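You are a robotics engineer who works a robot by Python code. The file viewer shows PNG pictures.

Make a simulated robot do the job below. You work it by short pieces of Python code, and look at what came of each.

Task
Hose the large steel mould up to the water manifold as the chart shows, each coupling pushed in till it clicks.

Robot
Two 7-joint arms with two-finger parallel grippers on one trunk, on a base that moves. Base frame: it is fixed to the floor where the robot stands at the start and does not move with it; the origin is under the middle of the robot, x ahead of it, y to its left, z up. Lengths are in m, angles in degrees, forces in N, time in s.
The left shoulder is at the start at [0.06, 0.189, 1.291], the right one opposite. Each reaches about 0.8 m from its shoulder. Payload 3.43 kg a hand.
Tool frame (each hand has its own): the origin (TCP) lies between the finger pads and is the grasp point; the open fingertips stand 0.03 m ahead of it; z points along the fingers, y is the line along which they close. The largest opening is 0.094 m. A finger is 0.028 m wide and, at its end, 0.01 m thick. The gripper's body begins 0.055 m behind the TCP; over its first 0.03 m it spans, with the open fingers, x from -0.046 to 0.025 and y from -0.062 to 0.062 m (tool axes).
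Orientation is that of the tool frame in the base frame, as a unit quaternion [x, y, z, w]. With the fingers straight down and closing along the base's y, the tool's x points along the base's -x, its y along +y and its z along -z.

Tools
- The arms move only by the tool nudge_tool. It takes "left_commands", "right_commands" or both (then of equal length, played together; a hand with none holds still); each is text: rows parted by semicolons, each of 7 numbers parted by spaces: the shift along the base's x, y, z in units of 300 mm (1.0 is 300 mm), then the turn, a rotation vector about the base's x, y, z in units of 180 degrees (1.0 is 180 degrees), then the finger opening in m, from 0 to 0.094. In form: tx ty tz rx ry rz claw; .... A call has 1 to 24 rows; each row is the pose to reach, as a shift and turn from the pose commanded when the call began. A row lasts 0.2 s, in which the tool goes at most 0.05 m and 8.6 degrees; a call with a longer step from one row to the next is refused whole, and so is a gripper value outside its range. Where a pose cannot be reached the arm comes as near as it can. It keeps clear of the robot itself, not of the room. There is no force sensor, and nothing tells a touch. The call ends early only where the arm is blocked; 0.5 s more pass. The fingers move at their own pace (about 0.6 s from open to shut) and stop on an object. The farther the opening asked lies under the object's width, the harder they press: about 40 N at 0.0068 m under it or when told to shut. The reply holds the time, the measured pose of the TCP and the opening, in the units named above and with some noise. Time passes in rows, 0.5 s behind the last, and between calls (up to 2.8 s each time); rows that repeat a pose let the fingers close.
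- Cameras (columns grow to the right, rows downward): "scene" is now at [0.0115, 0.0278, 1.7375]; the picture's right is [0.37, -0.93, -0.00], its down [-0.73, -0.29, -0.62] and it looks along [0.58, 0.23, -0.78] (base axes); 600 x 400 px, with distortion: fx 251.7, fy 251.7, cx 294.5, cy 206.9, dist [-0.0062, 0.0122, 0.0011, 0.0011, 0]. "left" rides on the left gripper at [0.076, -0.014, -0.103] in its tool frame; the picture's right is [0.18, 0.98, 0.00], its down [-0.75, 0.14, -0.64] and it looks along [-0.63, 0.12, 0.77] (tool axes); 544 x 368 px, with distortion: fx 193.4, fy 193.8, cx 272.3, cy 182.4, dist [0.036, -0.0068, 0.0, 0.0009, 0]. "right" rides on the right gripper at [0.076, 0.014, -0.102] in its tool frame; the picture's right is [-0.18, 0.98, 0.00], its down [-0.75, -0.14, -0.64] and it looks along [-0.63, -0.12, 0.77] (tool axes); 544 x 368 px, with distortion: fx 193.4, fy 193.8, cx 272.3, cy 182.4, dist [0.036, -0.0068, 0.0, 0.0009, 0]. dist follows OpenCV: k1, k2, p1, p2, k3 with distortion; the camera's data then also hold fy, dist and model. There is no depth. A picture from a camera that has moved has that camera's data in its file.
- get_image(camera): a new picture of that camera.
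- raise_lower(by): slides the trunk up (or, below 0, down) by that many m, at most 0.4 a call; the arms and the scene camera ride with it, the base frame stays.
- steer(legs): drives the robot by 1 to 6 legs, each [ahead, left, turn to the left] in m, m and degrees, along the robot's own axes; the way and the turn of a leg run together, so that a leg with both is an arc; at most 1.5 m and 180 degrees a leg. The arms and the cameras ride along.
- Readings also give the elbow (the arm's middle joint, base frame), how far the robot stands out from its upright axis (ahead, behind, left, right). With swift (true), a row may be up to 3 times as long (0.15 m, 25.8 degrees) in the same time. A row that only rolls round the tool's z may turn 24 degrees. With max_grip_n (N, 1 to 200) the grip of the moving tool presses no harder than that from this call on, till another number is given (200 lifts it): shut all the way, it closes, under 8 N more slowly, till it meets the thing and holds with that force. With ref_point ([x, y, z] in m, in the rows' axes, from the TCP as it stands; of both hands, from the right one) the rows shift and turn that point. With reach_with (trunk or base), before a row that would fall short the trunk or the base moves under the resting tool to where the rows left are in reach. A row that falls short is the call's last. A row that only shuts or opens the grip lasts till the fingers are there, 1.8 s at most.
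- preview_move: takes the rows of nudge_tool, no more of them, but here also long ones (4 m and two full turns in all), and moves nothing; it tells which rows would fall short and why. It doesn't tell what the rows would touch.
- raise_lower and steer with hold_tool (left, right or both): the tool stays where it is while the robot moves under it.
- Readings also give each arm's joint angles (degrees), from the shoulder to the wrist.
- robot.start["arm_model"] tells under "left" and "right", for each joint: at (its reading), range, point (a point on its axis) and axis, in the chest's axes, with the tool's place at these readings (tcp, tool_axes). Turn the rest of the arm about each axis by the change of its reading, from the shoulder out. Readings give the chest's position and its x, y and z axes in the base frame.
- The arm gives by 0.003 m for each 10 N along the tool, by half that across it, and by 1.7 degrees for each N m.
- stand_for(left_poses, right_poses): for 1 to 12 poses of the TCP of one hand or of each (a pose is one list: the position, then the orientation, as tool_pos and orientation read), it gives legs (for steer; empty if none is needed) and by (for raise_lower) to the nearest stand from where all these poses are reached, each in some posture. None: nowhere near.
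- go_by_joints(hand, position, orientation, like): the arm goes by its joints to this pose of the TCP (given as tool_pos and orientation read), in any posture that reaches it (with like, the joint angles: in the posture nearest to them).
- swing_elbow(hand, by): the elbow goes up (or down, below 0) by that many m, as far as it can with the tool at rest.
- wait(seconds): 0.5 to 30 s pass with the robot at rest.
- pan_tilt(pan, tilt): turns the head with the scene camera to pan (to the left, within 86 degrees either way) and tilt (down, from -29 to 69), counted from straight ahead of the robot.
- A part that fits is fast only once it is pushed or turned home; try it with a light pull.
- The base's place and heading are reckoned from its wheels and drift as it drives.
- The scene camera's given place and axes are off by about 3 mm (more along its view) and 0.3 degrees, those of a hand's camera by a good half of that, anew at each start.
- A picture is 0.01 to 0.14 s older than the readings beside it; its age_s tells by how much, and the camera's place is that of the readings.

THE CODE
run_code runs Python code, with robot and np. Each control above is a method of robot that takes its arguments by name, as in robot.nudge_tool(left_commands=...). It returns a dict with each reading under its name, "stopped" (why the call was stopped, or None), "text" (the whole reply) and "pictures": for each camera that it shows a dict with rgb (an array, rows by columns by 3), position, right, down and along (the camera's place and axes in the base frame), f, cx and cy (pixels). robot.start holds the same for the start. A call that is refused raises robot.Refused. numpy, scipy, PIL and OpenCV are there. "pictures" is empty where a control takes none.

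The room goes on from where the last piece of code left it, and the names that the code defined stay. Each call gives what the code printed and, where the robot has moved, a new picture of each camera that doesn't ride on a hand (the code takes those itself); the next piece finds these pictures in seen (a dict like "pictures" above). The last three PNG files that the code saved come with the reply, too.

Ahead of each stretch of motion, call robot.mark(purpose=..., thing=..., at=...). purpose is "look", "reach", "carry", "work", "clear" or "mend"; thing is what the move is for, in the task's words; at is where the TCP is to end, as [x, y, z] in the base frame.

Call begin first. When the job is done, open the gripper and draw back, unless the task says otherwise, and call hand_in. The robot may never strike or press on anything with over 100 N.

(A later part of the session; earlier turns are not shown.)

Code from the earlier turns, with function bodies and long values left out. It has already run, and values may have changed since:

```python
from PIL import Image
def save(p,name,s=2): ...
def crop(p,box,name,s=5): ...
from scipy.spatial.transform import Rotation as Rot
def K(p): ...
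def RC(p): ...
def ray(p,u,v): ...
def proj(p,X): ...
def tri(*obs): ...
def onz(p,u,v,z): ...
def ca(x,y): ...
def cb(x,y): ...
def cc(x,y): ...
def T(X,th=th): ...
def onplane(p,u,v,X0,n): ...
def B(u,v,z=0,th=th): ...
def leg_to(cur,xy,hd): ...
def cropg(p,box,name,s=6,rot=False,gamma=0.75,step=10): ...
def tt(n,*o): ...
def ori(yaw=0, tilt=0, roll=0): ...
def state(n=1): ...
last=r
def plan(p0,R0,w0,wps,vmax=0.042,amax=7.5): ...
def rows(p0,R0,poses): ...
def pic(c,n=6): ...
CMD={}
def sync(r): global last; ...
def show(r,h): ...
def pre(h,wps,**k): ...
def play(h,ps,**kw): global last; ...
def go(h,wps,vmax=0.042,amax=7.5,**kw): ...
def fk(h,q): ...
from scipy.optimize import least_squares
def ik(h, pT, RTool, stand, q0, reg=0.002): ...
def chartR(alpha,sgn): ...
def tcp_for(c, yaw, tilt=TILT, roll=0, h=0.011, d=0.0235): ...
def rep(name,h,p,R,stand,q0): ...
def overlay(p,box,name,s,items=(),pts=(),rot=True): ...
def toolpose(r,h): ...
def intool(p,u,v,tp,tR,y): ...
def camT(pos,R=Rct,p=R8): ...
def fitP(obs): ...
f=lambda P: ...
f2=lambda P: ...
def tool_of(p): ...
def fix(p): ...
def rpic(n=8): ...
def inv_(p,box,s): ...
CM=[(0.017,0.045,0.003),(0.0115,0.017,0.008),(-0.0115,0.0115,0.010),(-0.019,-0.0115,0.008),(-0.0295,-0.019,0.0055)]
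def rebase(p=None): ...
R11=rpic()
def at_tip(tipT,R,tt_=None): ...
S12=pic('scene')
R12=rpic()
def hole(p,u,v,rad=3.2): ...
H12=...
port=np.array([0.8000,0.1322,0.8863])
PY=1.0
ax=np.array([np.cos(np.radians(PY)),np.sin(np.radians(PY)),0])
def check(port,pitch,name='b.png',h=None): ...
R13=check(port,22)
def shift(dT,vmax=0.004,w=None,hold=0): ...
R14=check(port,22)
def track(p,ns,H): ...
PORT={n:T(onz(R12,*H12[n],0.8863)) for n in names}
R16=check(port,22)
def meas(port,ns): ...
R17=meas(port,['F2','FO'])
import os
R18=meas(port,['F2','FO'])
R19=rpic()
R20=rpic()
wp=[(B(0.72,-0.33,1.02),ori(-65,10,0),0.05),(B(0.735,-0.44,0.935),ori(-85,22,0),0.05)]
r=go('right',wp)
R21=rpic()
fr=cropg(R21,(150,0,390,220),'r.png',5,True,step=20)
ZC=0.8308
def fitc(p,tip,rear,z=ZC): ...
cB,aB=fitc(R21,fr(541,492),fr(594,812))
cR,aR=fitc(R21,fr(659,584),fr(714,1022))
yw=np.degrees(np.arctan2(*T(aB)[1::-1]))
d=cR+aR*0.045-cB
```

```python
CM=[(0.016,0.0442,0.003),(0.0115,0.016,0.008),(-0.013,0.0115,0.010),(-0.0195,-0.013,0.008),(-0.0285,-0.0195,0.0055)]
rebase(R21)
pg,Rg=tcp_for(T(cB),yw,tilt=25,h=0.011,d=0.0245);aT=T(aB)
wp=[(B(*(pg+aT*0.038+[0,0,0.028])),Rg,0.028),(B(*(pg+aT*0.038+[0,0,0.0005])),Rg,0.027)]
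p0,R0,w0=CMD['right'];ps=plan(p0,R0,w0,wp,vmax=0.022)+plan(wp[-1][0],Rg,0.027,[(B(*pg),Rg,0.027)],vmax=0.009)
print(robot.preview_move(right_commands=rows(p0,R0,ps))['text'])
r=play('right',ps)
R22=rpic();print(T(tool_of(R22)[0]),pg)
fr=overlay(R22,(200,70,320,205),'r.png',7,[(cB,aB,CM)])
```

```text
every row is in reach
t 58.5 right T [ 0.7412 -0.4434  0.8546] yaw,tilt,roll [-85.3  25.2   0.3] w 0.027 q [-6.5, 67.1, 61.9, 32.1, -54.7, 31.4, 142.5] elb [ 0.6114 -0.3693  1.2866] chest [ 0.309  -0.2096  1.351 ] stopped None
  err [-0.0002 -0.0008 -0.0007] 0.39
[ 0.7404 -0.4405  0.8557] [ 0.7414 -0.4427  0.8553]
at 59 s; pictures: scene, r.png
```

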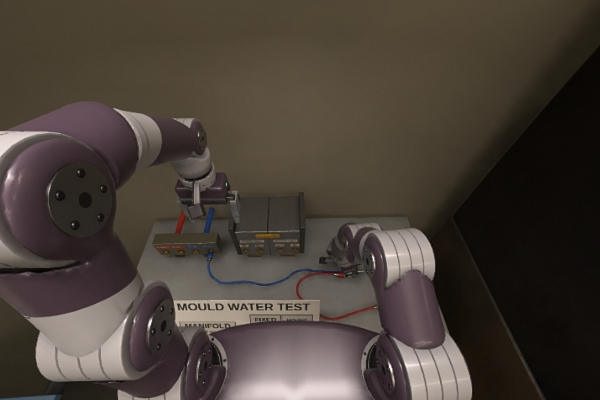

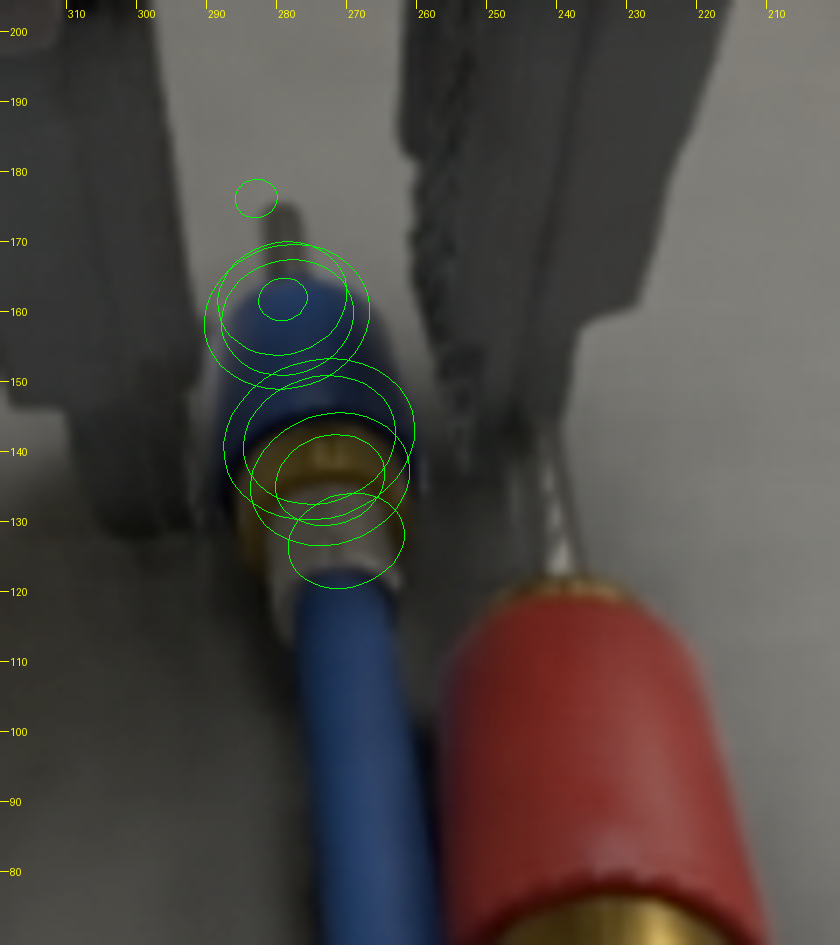

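```python
FEAT=dict(tip=(0.0432,0.003),slf=(0.0115,0.010),slr=(-0.0125,0.010),fer=(-0.0280,0.0055))
def circ(p,c,a,s,rr):
    e1=np.cross(a,[0.01,0.02,1]);e1/=np.linalg.norm(e1);e2=np.cross(a,e1);an=np.linspace(0,2*np.pi,73)
    uv=proj(p,c+a*s+rr*(np.outer(np.cos(an),e1)+np.outer(np.sin(an),e2)));return np.array([(uv[:,0].max()+uv[:,0].min())/2,uv[:,1].max()])
def axis_of(yaw,pitch=0):return B(np.cos(np.radians(yaw))*np.cos(np.radians(pitch)),np.sin(np.radians(yaw))*np.cos(np.radians(pitch)),np.sin(np.radians(pitch)))
def fit_table(p,obs,c0,yaw0,z=ZC,wz=2000,wp=0.5):
    def f(x):
        return np.r_[np.concatenate([circ(p,B(*x[:3]),axis_of(x[3],x[4]),*FEAT[k])-uv for k,uv in obs.items()]),(x[2]-z)*wz,x[4]*wp]
    s=least_squares(f,[*c0[:2],z,yaw0,0],x_scale=[.001,.001,.001,1,1],diff_step=None);print('fit',s.x,s.fun.round(2));return s.x
x=fit_table(R22,dict(tip=(279.3,175.6),slf=(277.6,164.6),slr=(273.5,144.5),fer=(271.5,124.0)),T(cB),yw)
overlay(R22,(245,100,305,190),'r.png',10,[(B(*x[:3]),axis_of(*x[3:]),CM)])
tp,tR=tool_of(R22);print(tR.inv().apply(B(*x[:3])-tp),tcp_for(x[:3],x[3],h=0.011,d=0.0245)[0]-T(tp))
```

```text
fit [  0.7423  -0.4448   0.8308 -89.0217   1.1349] [ 0.31 -0.23 -0.73 -0.36  0.47  0.94 -0.06 -0.42  0.01  0.57]
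[0.0066 0.0014 0.0244] [ 0.0017  0.0067 -0.0004]
at 59 s; pictures: r.png
```

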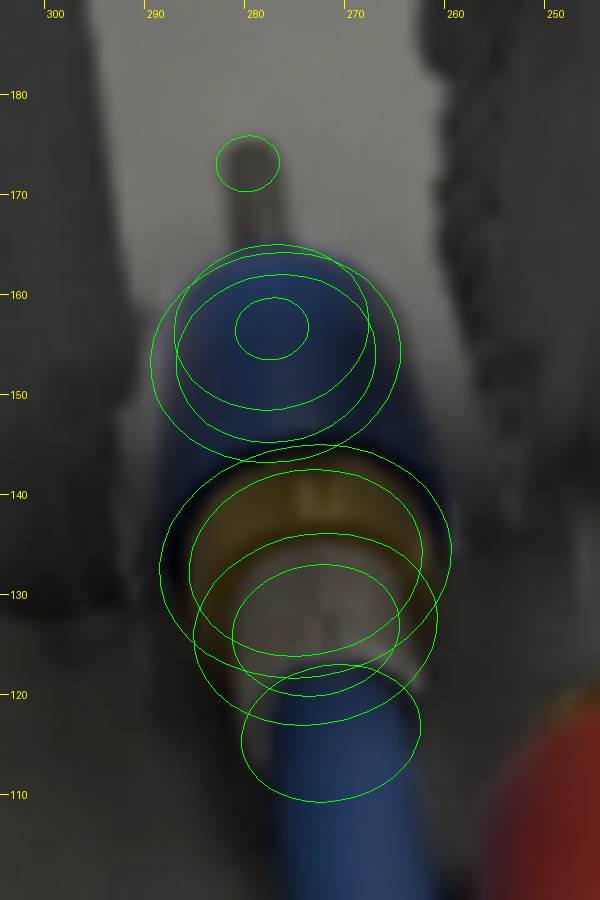

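```python
rebase(R22)
pg,Rg=tcp_for(x[:3],-89.5,h=0.013,d=0.0245)
r=go('right',[(B(*pg),Rg,0.027)],vmax=0.005)
r=play('right',[(B(*pg),Rg,0.0)])
R23=rpic();print(T(tool_of(R23)[0]),pg)
fr=cropg(R23,(235,100,315,200),'r.png',10,True,gamma=0.55)
```

```text
t 59.3 right T [ 0.7436 -0.4347  0.8539] yaw,tilt,roll [-89.5  25.3  -0.5] w 0.027 q [-7.7, 69.6, 58.0, 32.3, -49.0, 34.0, 141.6] elb [ 0.6189 -0.3645  1.2836] chest [ 0.3091 -0.2095  1.351 ] stopped None
  err [ 0.0014 -0.0029 -0.0014] 0.57
t 59.8 right T [ 0.7435 -0.4349  0.8541] yaw,tilt,roll [-89.5  24.7  -0.6] w 0.0194 q [-7.5, 69.3, 58.0, 32.6, -48.7, 33.5, 141.1] elb [ 0.617  -0.3651  1.284 ] chest [ 0.3091 -0.2096  1.351 ] stopped None
  err [ 0.0014 -0.0031 -0.0012] 0.67
[ 0.7425 -0.4334  0.8559] [ 0.7422 -0.4318  0.8553]
at 60 s; pictures: scene, r.png
```

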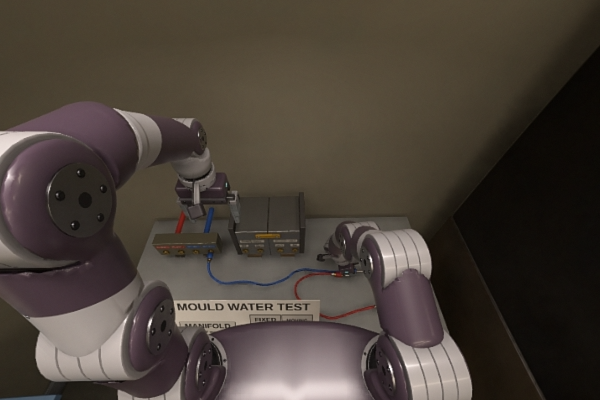

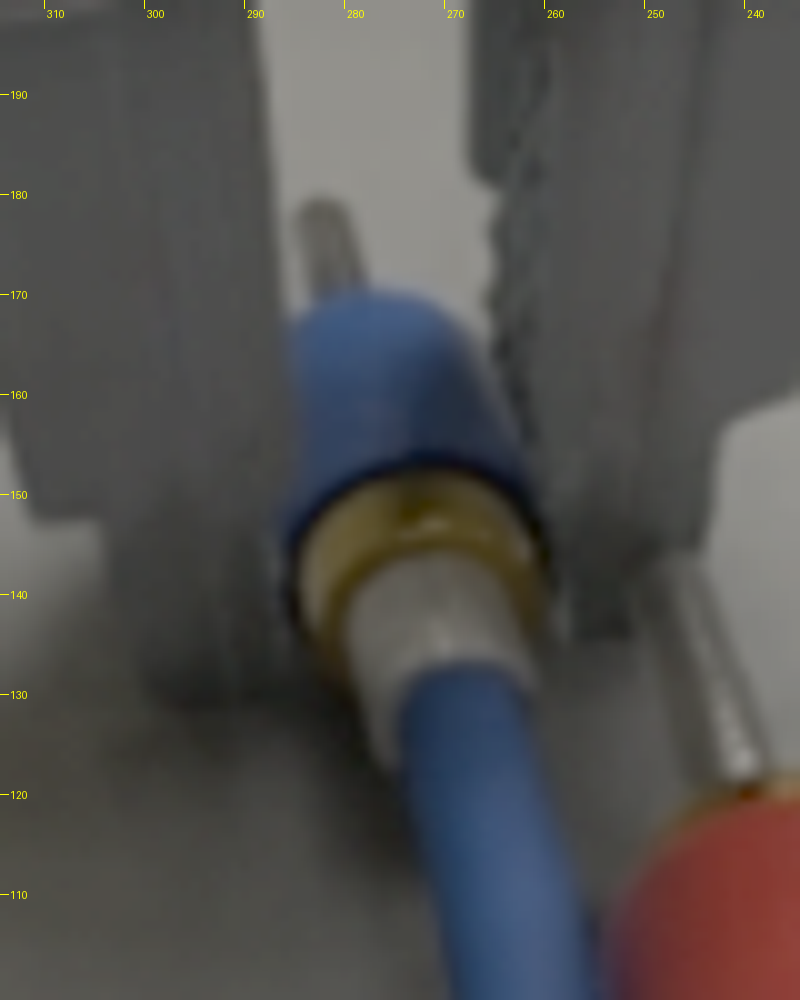

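```python
x=fit_table(R23,dict(tip=(282.3,179.6),slf=(277.3,170.4),slr=(272.8,154.0),fer=(268.8,133.6)),x[:3],-89.5)
def inhand(p,x):
    tp,tR=tool_of(p);c=tR.inv().apply(B(*x[:3])-tp);a=tR.inv().apply(axis_of(*x[3:]));pit=np.degrees(np.arctan2(a[2],-a[0]))
    print('centre',c,'tip',c+a*0.0442,'pitch',pit,'side',np.degrees(np.arcsin(a[1])));return c+a*0.0442,pit
TIPT,PIT=inhand(R23,x)
# port as seen from this stand
h20={n:hole(*inv_(R20,(0,0,544,260),3)(*q),rad=2.5) for n,q in dict(MO=(545,447),FO=(361,597),FI=(175,746)).items()}
for n in h20:print(n,T(onz(R20,*h20[n],0.8863)),PORT[n])
```

```text
fit [  0.7422  -0.447    0.8309 -89.4322   0.9866] [-0.2  -0.01  0.23 -0.33 -0.01 -0.45 -0.05  0.55  0.11  0.49]
centre [-0.0018 -0.0002  0.0284] tip [-0.0423 -0.0001  0.0462] pitch 23.80159925614809 side 0.06630820388018711
MO [ 0.8038 -0.1496  0.8863] [ 0.8051 -0.1531  0.8863]
FO [ 0.8022 -0.0697  0.8863] [ 0.8042 -0.072   0.8863]
FI [ 0.8012 -0.0098  0.8863] [ 0.8026 -0.0101  0.8863]
at 60 s; pictures: none, as the robot has not moved
```

```python
port=np.array([0.8038,-0.150,0.8863])
Rp=ori(PY,PIT,0);pp=at_tip(port-ax*0.022,Rp)
robot.mark(purpose='carry',thing='blue hose coupling to MOVING HALF OUT',at=pp.tolist())
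pT=T(CMD['right'][0])
wp=[(B(pT[0],pT[1],0.895),ori(-88,23,0),0),(B(0.715,-0.37,0.95),ori(-55,18,0),0),(B(0.71,-0.26,0.955),ori(-15,19,0),0),(B(0.718,-0.17,0.93),ori(PY,PIT,0),0),(pp,Rp,0)]
ps=pre('right',wp,vmax=0.035)
r=play('right',ps)
S24=pic('scene');L24=pic('left');R24=rpic()
fr=cropg(R24,(0,0,544,260),'r.png',3,True,step=20);f12=cropg(R24,(245,110,315,215),'b.png',10,True,gamma=0.6);fl=cropg(L24,(60,0,460,200),'l.png',4,True,step=20)
```

```text
16 every row is in reach
t 63.5 right T [ 0.7256 -0.1519  0.9097] yaw,tilt,roll [ 1.1 23.5 -0.1] w 0.0189 q [-41.6, 51.2, 72.0, 35.6, -79.8, 15.4, 117.4] elb [ 0.5436 -0.242   1.3403] chest [ 0.3093 -0.2086  1.3539] stopped None
  err [ 0.0011 -0.0006 -0.0019] 0.29
at 64 s; pictures: scene, r.png, b.png, l.png
```

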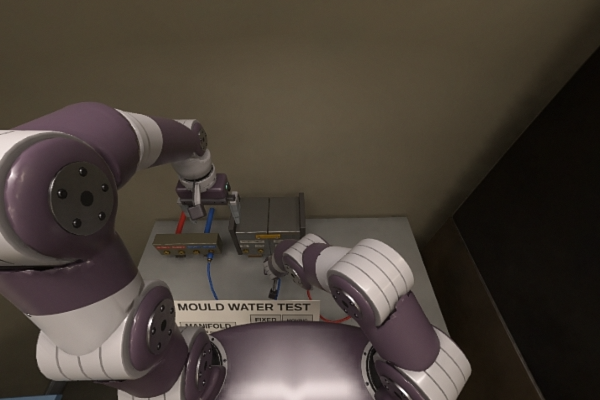

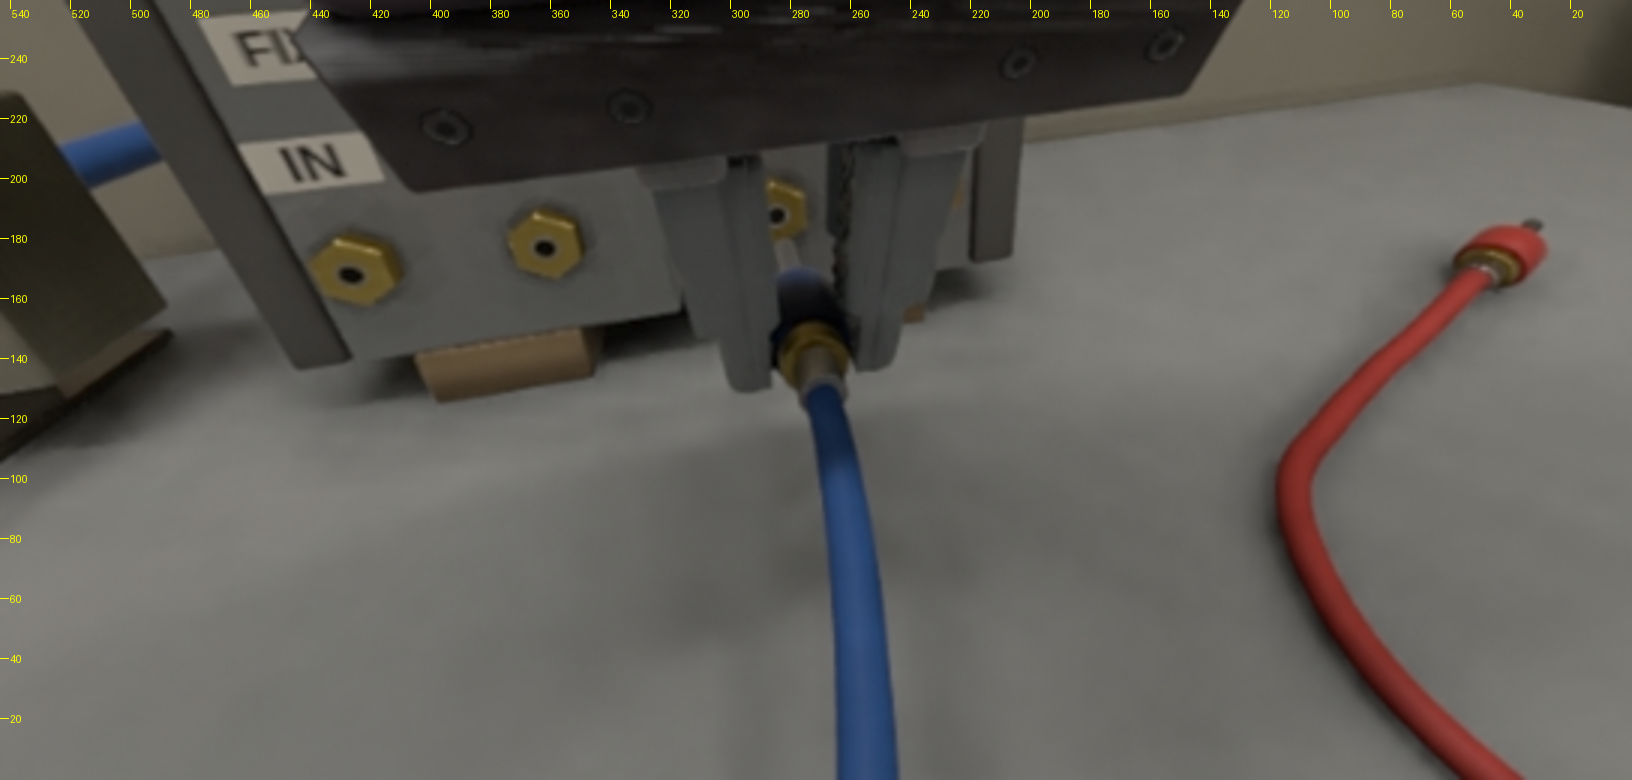

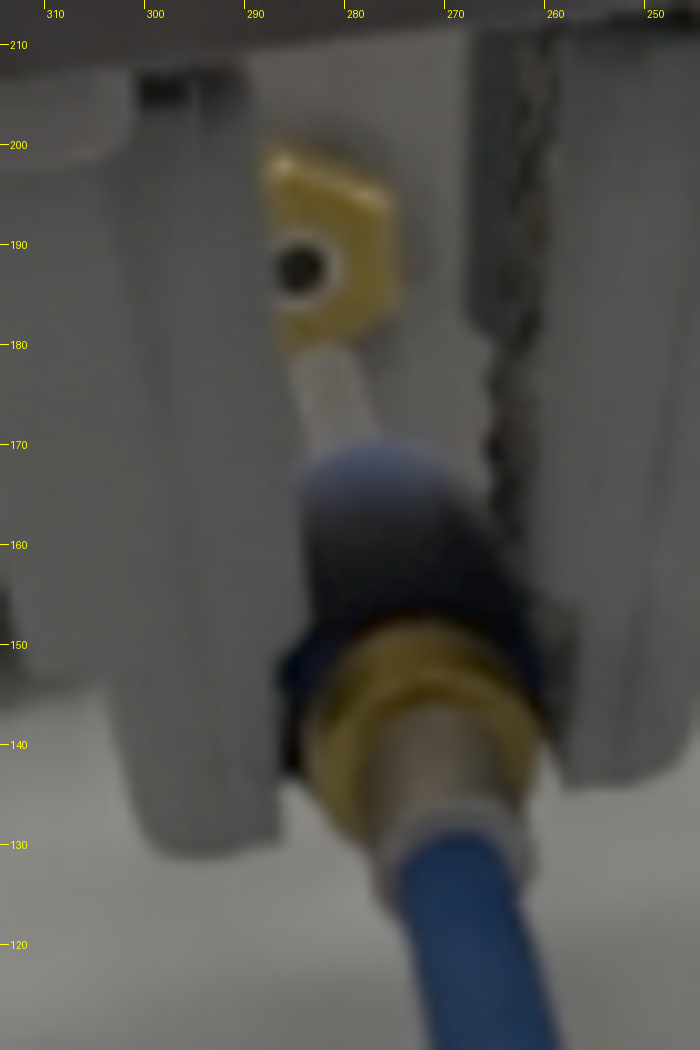

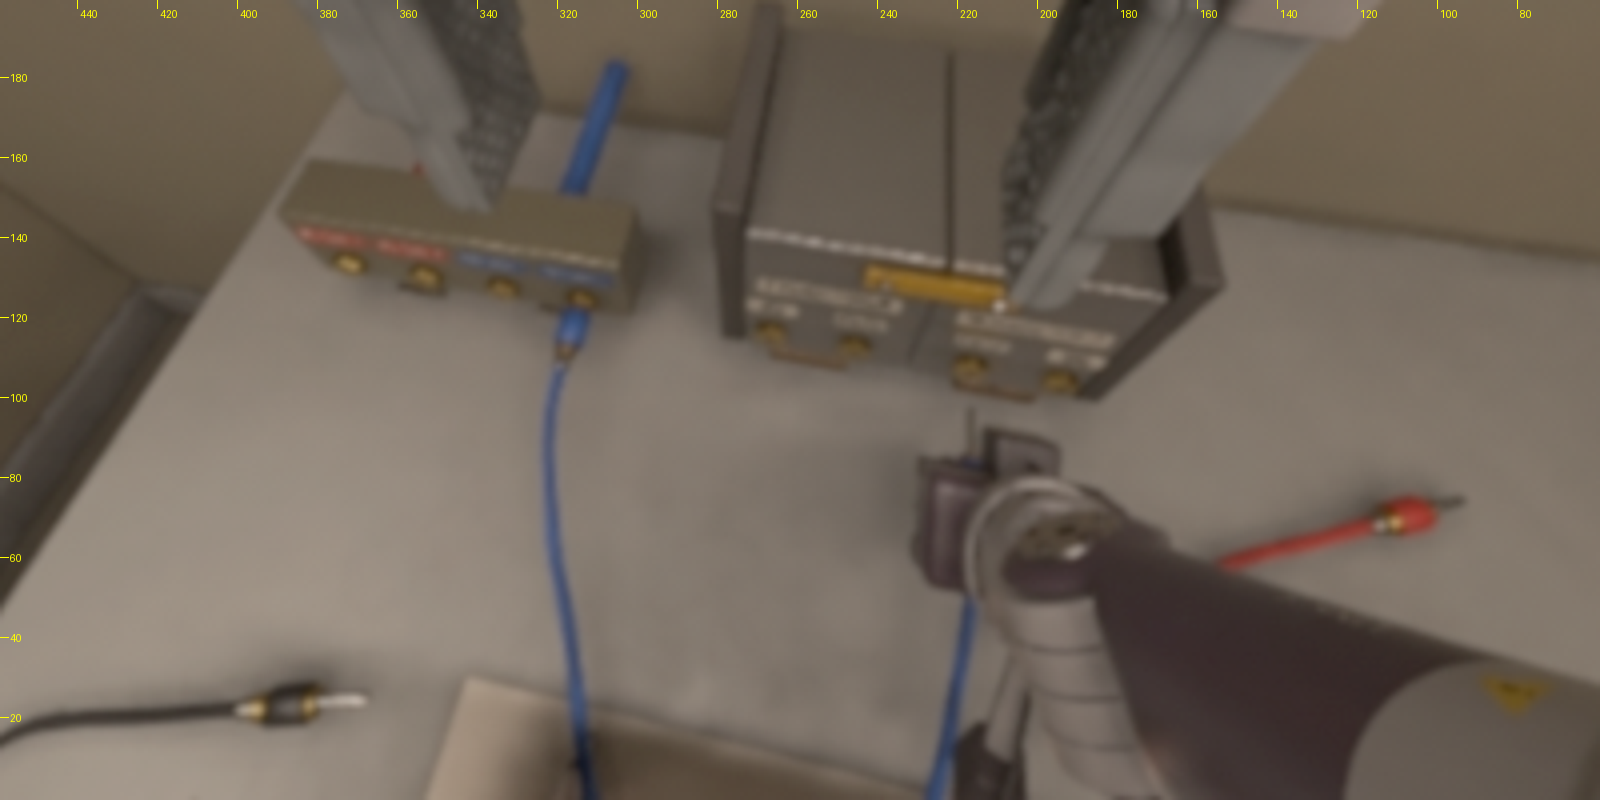

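```python
h24={n:hole(*fr(*q),rad=rd) for n,q,rd in [('FI',(351,275),4),('FO',(545,248),3.6),('MO',(777,215),2.6)]}
h24['MO']=(284.5,187.6)
for n in h24:
    X,e=tri((R20,*h20[n]),(R24,*h24[n]));print(n,np.round(h24[n],2),T(X),e,T(onz(R24,*h24[n],0.8863)))
def locate(p,hs,target,yaw=PY):
    # known spacing along the port row: solve for the target's place from this picture alone
    V=dict(F1=0.32,F2=0.26,R1=0.20,R2=0.14,FI=0.0,FO=-0.06,MO=-0.14,MI=-0.20)
    lat=np.array([-np.sin(np.radians(yaw)),np.cos(np.radians(yaw)),0])
    def f(x):return np.concatenate([proj(p,B(*(x+lat*(V[n]-V[target]))))-np.array(uv) for n,uv in hs.items()])
    s=least_squares(f,PORT[target],x_scale=0.001);print('locate',target,s.x,s.fun.round(2));return s.x
locate(R24,h24,'MO');locate(R12,H12,'R2')
```

```text
FI [426.44 167.66] [ 0.8026 -0.0083  0.8837] [0. 0.] [ 0.7971 -0.0122  0.8863]
FO [361.76 176.6 ] [ 0.8038 -0.0688  0.8836] [0. 0.] [ 0.7981 -0.0709  0.8863]
MO [284.5 187.6] [ 0.8051 -0.1495  0.8839] [0.0001 0.0001] [ 0.8    -0.1493  0.8863]
locate MO [ 0.8034 -0.1495  0.8845] [ 0.02  0.06 -0.02  0.09 -0.01 -0.16]
locate R2 [0.7971 0.132  0.8877] [ 0.43 -0.02  0.05  0.07 -0.24  0.16 -0.39  0.15 -0.42  0.02 -0.07 -0.23
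  0.12 -0.06  0.49 -0.14]
at 64 s; pictures: none, as the robot has not moved
```

```python
def holes(p,ns,ref=None):
    out={}
    for n in ns:
        uv=proj(p,B(*(ref or PORT)[n]))
        if 8<uv[0]<535 and 8<uv[1]<360:
            d=np.linalg.norm(B(*PORT[n])-p['position']);out[n]=hole(p,*uv,rad=float(np.clip(0.75/((B(*PORT[n])-p['position'])@p['along']),2.5,5.5)))
    return out
for p in(R13,R14,R16,R17,R18):
    hs=holes(p,['F1','F2','R1','FI','FO']);X=locate(p,hs,'R2');tp,tR=tool_of(p)
    print('   port in tool',tR.inv().apply(B(*X)-tp),'axis in tool',tR.inv().apply(B(*ax)), 'tip if 28 in',tR.inv().apply(B(*(X+ax*0.028))-tp))
```

```text
locate R2 [0.7983 0.1324 0.8876] [ 0.05 -0.24 -0.05 -0.11 -0.13 -0.07  0.    0.25  0.12  0.26]
   port in tool [-0.0434  0.0002  0.0418] axis in tool [-0.9277  0.0063  0.3734] tip if 28 in [-0.0694  0.0004  0.0523]
locate R2 [0.7998 0.1324 0.8855] [ 0.06  0.26  0.01  0.23  0.    0.07 -0.07 -0.38 -0.03 -0.32]
   port in tool [-0.0334  0.0005  0.0403] axis in tool [-0.927   0.0068  0.3749] tip if 28 in [-0.0594  0.0007  0.0508]
locate R2 [0.7984 0.1311 0.887 ] [ 0.19 -0.1  -0.07  0.07 -0.22  0.13 -0.16  0.    0.25 -0.1 ]
   port in tool [-0.016  -0.0001  0.0321] axis in tool [-0.9306  0.0035  0.366 ] tip if 28 in [-0.0421  0.      0.0423]
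locate R2 [0.7976 0.1312 0.8866] [ 0.38  0.22 -0.15  0.2  -0.37  0.16 -0.08 -0.27  0.18 -0.47]
   port in tool [-0.0154 -0.0002  0.0318] axis in tool [-0.9314  0.0024  0.364 ] tip if 28 in [-0.0415 -0.0001  0.042 ]
locate R2 [0.7984 0.1317 0.8874] [ 0.18 -0.15 -0.09  0.04 -0.22  0.12 -0.1   0.07  0.22 -0.06]
   port in tool [-0.0155 -0.0002  0.0316] axis in tool [-0.9266  0.0072  0.3759] tip if 28 in [-0.0415  0.      0.0421]
at 64 s; pictures: none, as the robot has not moved
```

```python
TIPT=np.array([-0.0417,-0.0005,0.0441]);PIT=22.7
port=np.array([0.8036,-0.1495,0.8844]);rebase(R24)
Rp=ori(PY,PIT,0)
robot.mark(purpose='work',thing='blue hose coupling into MOVING HALF OUT',at=at_tip(port+ax*0.028,Rp).tolist())
r=go('right',[(at_tip(port-ax*0.004,Rp),Rp,0)],vmax=0.01)
def look(target,ns,name='b.png'):
    global port
    p=rpic();ref={n:PORT[n]+(port-PORT[target]) for n in PORT};hs=holes(p,ns,ref)
    X=locate(p,hs,target);tp,tR=tool_of(p);tip=tp+tR.apply(TIPT);a0=tR.apply([-np.cos(np.radians(PIT)),0,np.sin(np.radians(PIT))])
    d=T(tip)-X;print('  depth %.4f side %.4f up %.4f'%(d@ax,d@[-ax[1],ax[0],0],d[2]),'axis',T(a0),'lag',T(CMD['right'][0]-tp))
    overlay(p,(255,115,305,205),name,11,[(tip-a0*0.0442,a0,CM[:1])],[B(*X)]);return p,X
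PORT={n:np.array([0.8010,-0.0095,0.8863])+np.array([-ax[1],ax[0],0])*v for n,v in dict(F1=0.32,F2=0.26,R1=0.20,R2=0.14,FI=0.0,FO=-0.06,MO=-0.14,MI=-0.20).items()}
R25,X=look('MO',['FI','FO']);cropg(R25,(262,160,302,200),'a.png',20,True,gamma=0.55)
```

```text
t 64.8 right T [ 0.7441 -0.1534  0.9097] yaw,tilt,roll [ 1.  23.  -0.4] w 0.0189 q [-39.6, 54.8, 64.2, 39.4, -76.3, 14.8, 112.1] elb [ 0.5616 -0.2398  1.3363] chest [ 0.309  -0.2088  1.3539] stopped None
  err [-0.     -0.0034  0.0007] 0.53
locate MO [ 0.8039 -0.1495  0.8859] [-0.01 -0.05  0.01  0.06]
  depth -0.0056 side -0.0014 up 0.0005 axis [0.9999 0.0155 0.0034] lag [ 0.0013  0.0012 -0.0018]
at 65 s; pictures: scene, b.png, a.png
```

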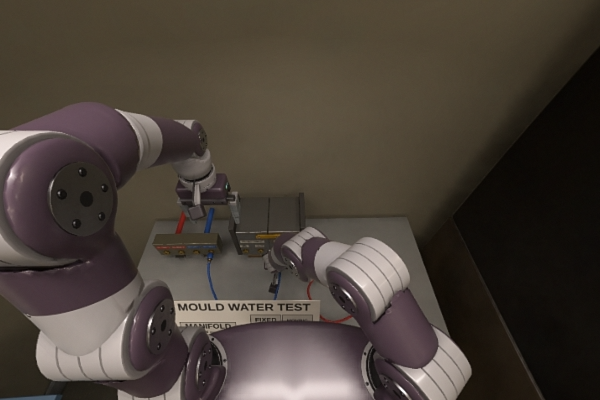

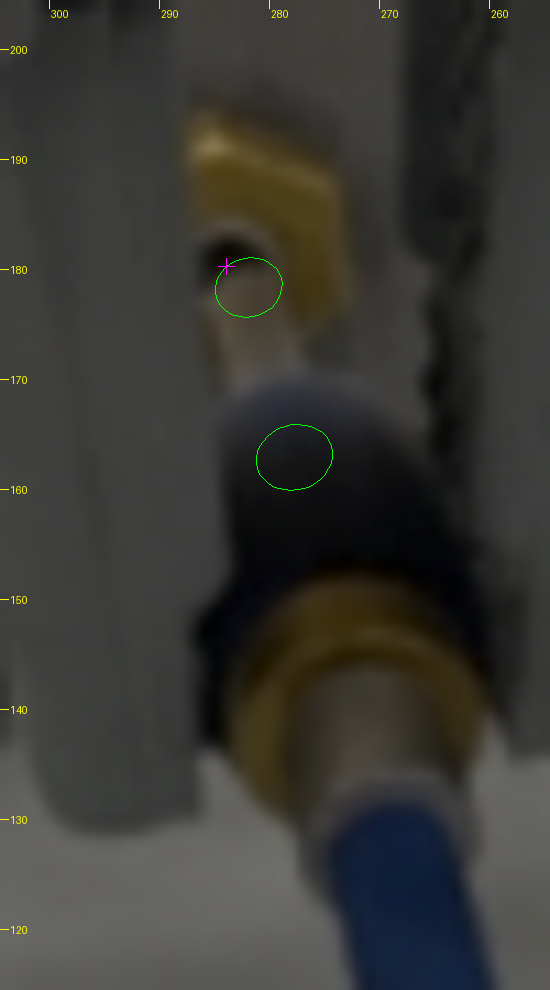

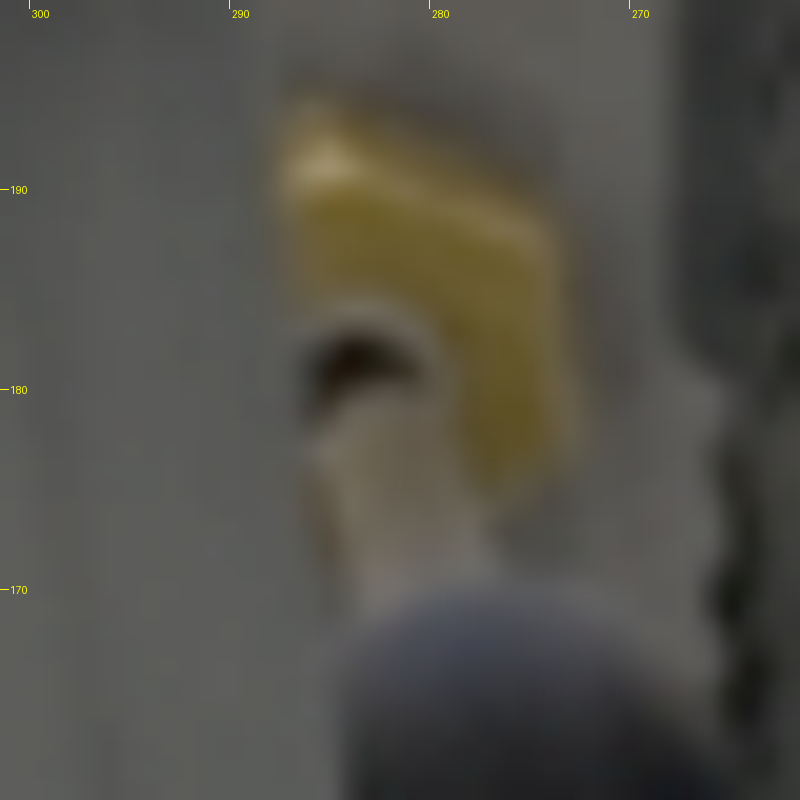

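```python
lat=np.array([-ax[1],ax[0],0]);up=np.array([0,0,1.])
def seq(steps,w=0):
    p0,R0,_=CMD['right'];return play('right',[(p0+B(*(ax*a+lat*s+up*z)),R0,w) for a,s,z in steps])
r=seq([(0.002,0.0012,0),(0.005,0.0012,0),(0.009,0.0012,0),(0.014,0.0012,0)])
R26,X=look('MO',['FI','FO'])
```

```text
t 65.9 right T [ 0.7577 -0.1513  0.9106] yaw,tilt,roll [ 0.9 23.  -0.5] w 0.0189 q [-38.5, 58.3, 57.2, 42.6, -76.2, 14.6, 111.0] elb [ 0.5718 -0.2347  1.3377] chest [ 0.3074 -0.2095  1.3549] stopped None
  err [-0.0004 -0.0027  0.0016] 0.61
locate MO [ 0.8029 -0.1492  0.886 ] [ 0.    0.03 -0.   -0.03]
  depth 0.0086 side -0.0005 up 0.0008 axis [0.9999 0.0141 0.0044] lag [ 0.0022  0.001  -0.0021]
at 66 s; pictures: scene, b.png
```

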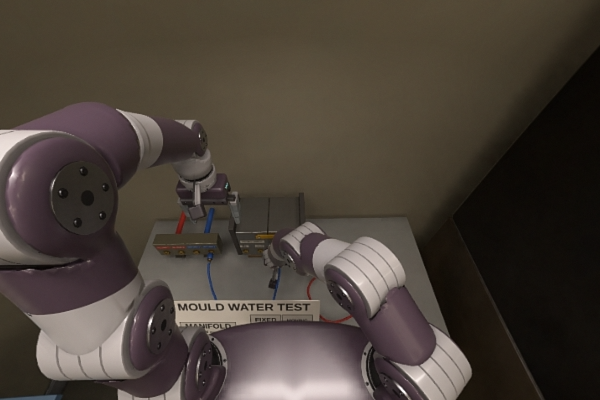

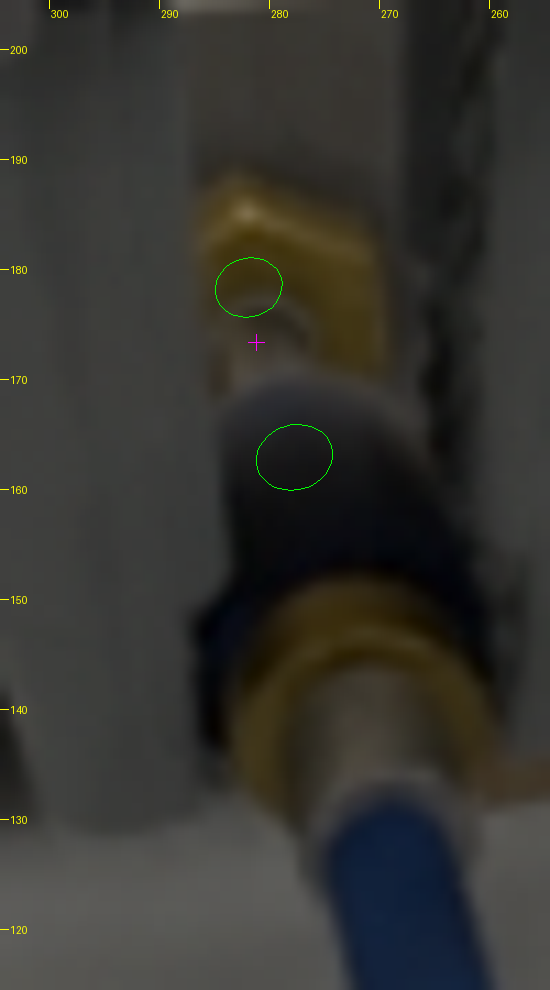

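```python
r=seq([(0.005,0,-0.0003),(0.010,0,-0.0005),(0.015,0,-0.0005),(0.019,0,-0.0005),(0.022,0,-0.0005),(0.025,0,-0.0005),(0.028,0,-0.0005)])
R27,X=look('MO',['FI','FO'])
```

```text
t 67.6 right T [ 0.7787 -0.1511  0.9103] yaw,tilt,roll [ 1.1 22.  -0.5] w 0.0192 q [-36.3, 64.4, 46.1, 46.8, -70.6, 13.8, 103.1] elb [ 0.5912 -0.2335  1.3335] chest [ 0.3065 -0.2089  1.3545] stopped None
  err [-0.0074 -0.003   0.0018] 0.83
locate MO [ 0.8037 -0.15    0.8867] [ 0.01  0.09 -0.01 -0.1 ]
  depth 0.0292 side -0.0004 up -0.0006 axis [ 0.9998  0.019  -0.0082] lag [ 0.0085  0.002  -0.0027]
at 68 s; pictures: scene, b.png
```

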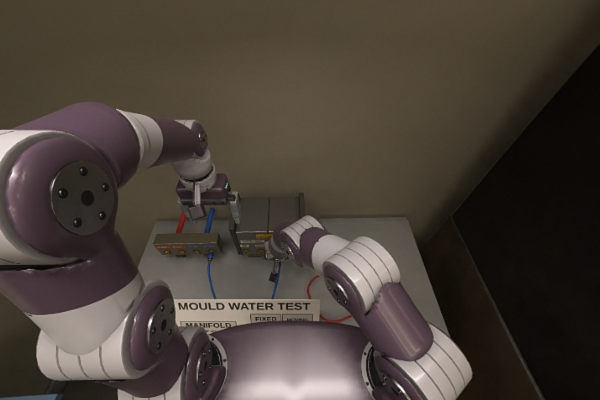

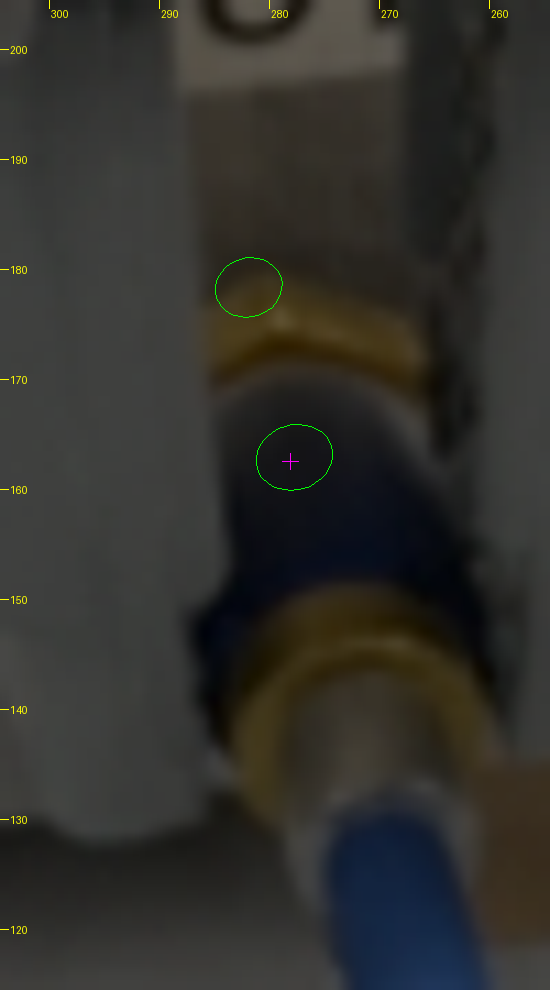

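```python
r=seq([(-0.004,0,0),(-0.008,0,0),(-0.0115,0,0)])
R28,X=look('MO',['FI','FO'])
x2=[T(onz(*fr(*q),0.831)) for q in[(1532,226),(1487,272)]];print(x2)
L28=pic('left');fl=cropg(L28,(60,0,460,200),'l.png',4,True,step=20)
```

```text
t 68.5 right T [ 0.7785 -0.151   0.9098] yaw,tilt,roll [ 0.9 22.9 -0.4] w 0.0193 q [-37.0, 62.2, 50.6, 44.2, -72.9, 14.3, 106.2] elb [ 0.5839 -0.2325  1.3358] chest [ 0.3108 -0.2081  1.3544] stopped None
  err [ 0.0039 -0.0027  0.0013] 0.45
locate MO [ 0.8041 -0.1496  0.8853] [-0.01 -0.04  0.01  0.04]
  depth 0.0291 side -0.0006 up -0.0008 axis [0.9999 0.0138 0.0032] lag [-0.003   0.0014 -0.0004]
[array([ 0.8028, -0.4829,  0.831 ]), array([ 0.7774, -0.4274,  0.831 ])]
at 68 s; pictures: scene, b.png, l.png
```

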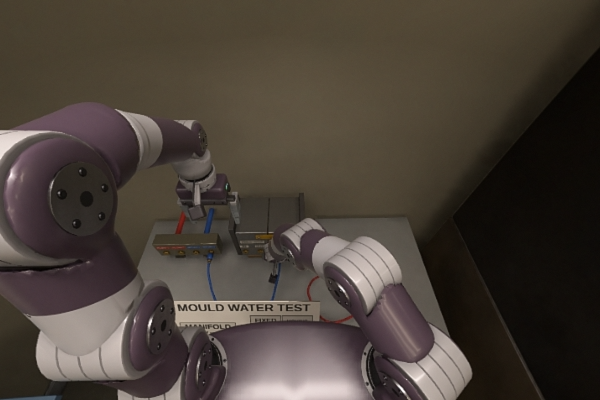

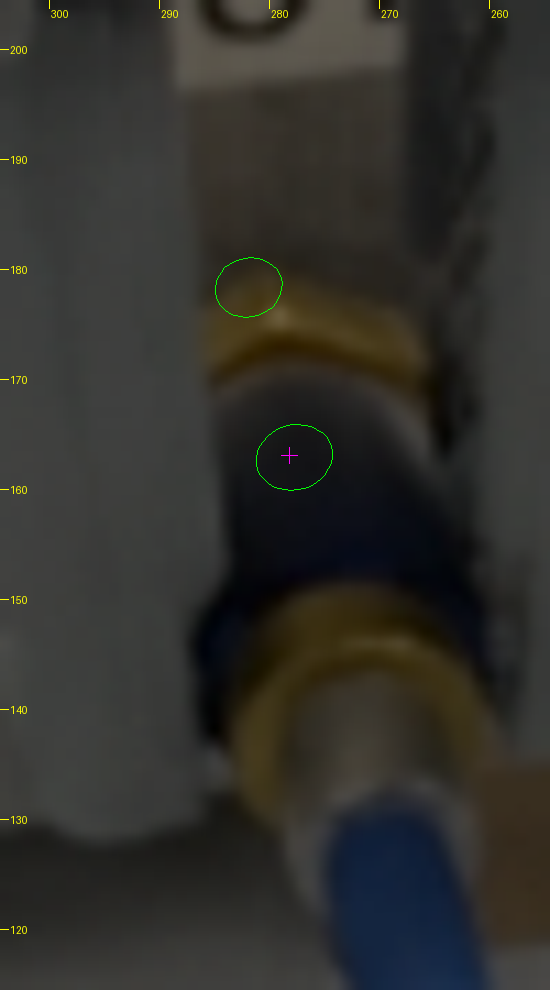

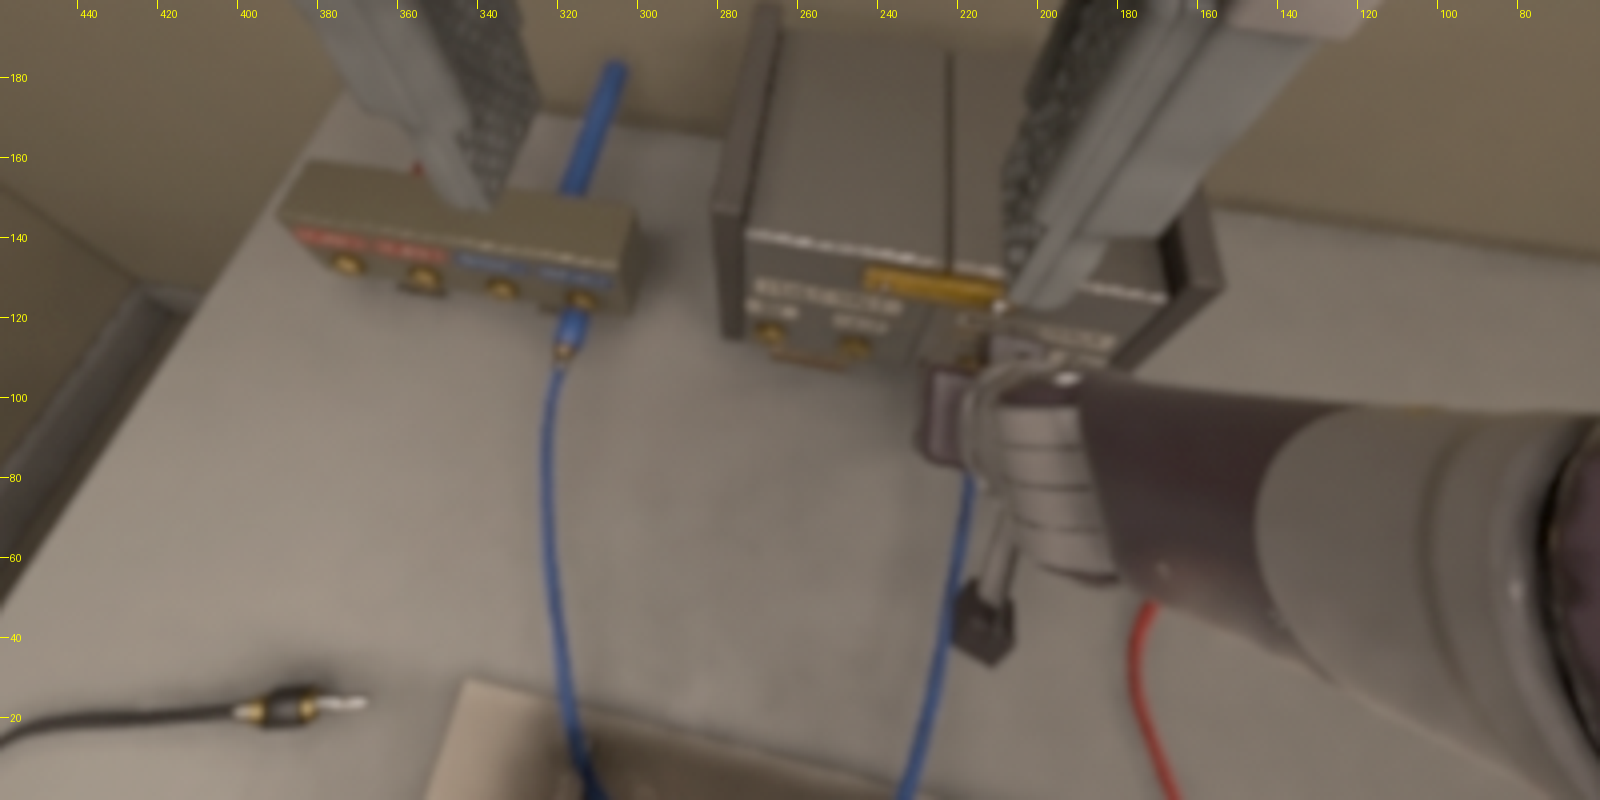

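```python
for n,q in dict(tip=(366,703),mid=(285,707),rear=(236,713)).items():print(n,T(onz(*fl(*q),0.831)))
f_=inv_(R11,(0,0,544,260),3)
for n,q in dict(b1tip=(636,276),b1mid=(633,225),b2tip=(436,317),b2mid=(446,258)).items():print(n,T(onz(*f_(*q),0.831)))
print(T(CMD['left'][0]),last['left_joint angles'],T(last['left_tool_pos']))
CMD['left']=(np.array(last['left_tool_pos']),Rot.from_quat(last['left_orientation']),0.094)
pgL,RgL=tcp_for([0.562,0.24,0.8308],-76,h=0.011,d=0.0245)
wpL=[(B(0.645,0.16,1.24),ori(-35,4,0),0.07),(B(0.58,0.26,1.06),ori(-70,18,0),0.05),(B(*(pgL+[0,0,0.075])),RgL,0.05)]
psL=pre('left',wpL);pre('left',wpL+[(B(*pgL),RgL,0.04)])
q=np.array(last['left_joint angles']);st=np.r_[T(last['chest position']),-0.4]
for p_,R__,w in psL+[(B(*pgL),RgL,0.04)]:
    q,ep,er,pts=ik('left',T(p_),R__,st,q,reg=0.004);print(np.round(q).astype(int),round(ep,4),round(er,2),pts[3].round(2),pts[5].round(2),T(p_).round(2))
fa=cropg(L28,(180,105,230,185),'a.png',12,True,gamma=0.5);fb=cropg(L28,(310,130,360,210),'b.png',12,True,gamma=0.5)
Image.fromarray(np.hstack([np.array(Image.open('b.png')),np.array(Image.open('a.png'))])).save('c.png');os.remove('a.png');os.remove('b.png')
```

```text
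tip [0.5749 0.1887 0.831 ]
mid [0.5653 0.2343 0.831 ]
rear [0.5581 0.2608 0.831 ]
b1tip [0.5698 0.1965 0.831 ]
b1mid [0.5595 0.2409 0.831 ]
b2tip [0.4528 0.1673 0.831 ]
b2mid [0.4408 0.2133 0.831 ]
[ 0.6767 -0.0238  1.3304] [-0.3, 7.5, -2.9, 121.5, 0.0, 53.9, 0.3] [ 0.6788 -0.0218  1.3288]
15 every row is in reach
17 every row is in reach
[  4   8  -2 122   0  52  -6] 0.0 0.0 [ 0.44 -0.02  1.67] [ 0.68 -0.    1.53] [ 0.68 -0.    1.32]
[ 11   8  -1 123   1  49 -21] 0.0 0.0 [ 0.45 -0.01  1.67] [0.67 0.04 1.52] [0.67 0.04 1.31]
[ 19   9   0 124   2  45 -35] 0.0 0.0 [0.45 0.01 1.66] [0.66 0.08 1.5 ] [0.67 0.07 1.3 ]
[ 26  12   2 124   3  42 -50] 0.0 0.0 [0.46 0.02 1.66] [0.65 0.11 1.48] [0.66 0.11 1.28]
[ 32  14   3 123   5  38 -65] 0.0 0.0 [0.47 0.04 1.65] [0.64 0.15 1.46] [0.65 0.14 1.26]
[ 38  18   5 122   8  34 -81] 0.0 0.0 [0.48 0.07 1.64] [0.63 0.18 1.44] [0.64 0.17 1.23]
[ 44  22   8 120  14  32 -99] 0.0 0.0 [0.49 0.1  1.62] [0.61 0.21 1.41] [0.63 0.19 1.21]
[  50   27   10  117   19   31 -116] 0.0 0.0 [0.5  0.13 1.6 ] [0.6  0.24 1.38] [0.62 0.21 1.17]
[  55   33   12  112   23   30 -130] 0.0 0.0 [0.5  0.16 1.58] [0.58 0.27 1.34] [0.6  0.23 1.14]
[  58   39   14  107   25   31 -142] 0.0 0.0 [0.5  0.19 1.55] [0.57 0.3  1.3 ] [0.59 0.25 1.11]
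[  61   46   15  101   26   32 -153] 0.0 0.0 [0.5  0.22 1.51] [0.56 0.32 1.26] [0.58 0.26 1.07]
[  63   53   16   96   27   32 -159] 0.0 0.0 [0.5  0.24 1.47] [0.55 0.33 1.22] [0.57 0.26 1.03]
[  64   60   17   90   28   32 -163] 0.0 0.0 [0.5  0.25 1.44] [0.55 0.33 1.18] [0.57 0.26 0.99]
[  65   68   17   85   29   33 -167] 0.0 0.0 [0.5  0.26 1.4 ] [0.54 0.34 1.14] [0.56 0.26 0.95]
[  65   71   17   82   29   33 -168] 0.0 0.0 [0.5  0.26 1.38] [0.54 0.33 1.12] [0.56 0.25 0.93]
[  65   87   14   69   29   34 -168] 0.0 0.0 [0.5  0.26 1.3 ] [0.54 0.33 1.04] [0.56 0.25 0.86]
at 68 s; pictures: scene, c.png
```

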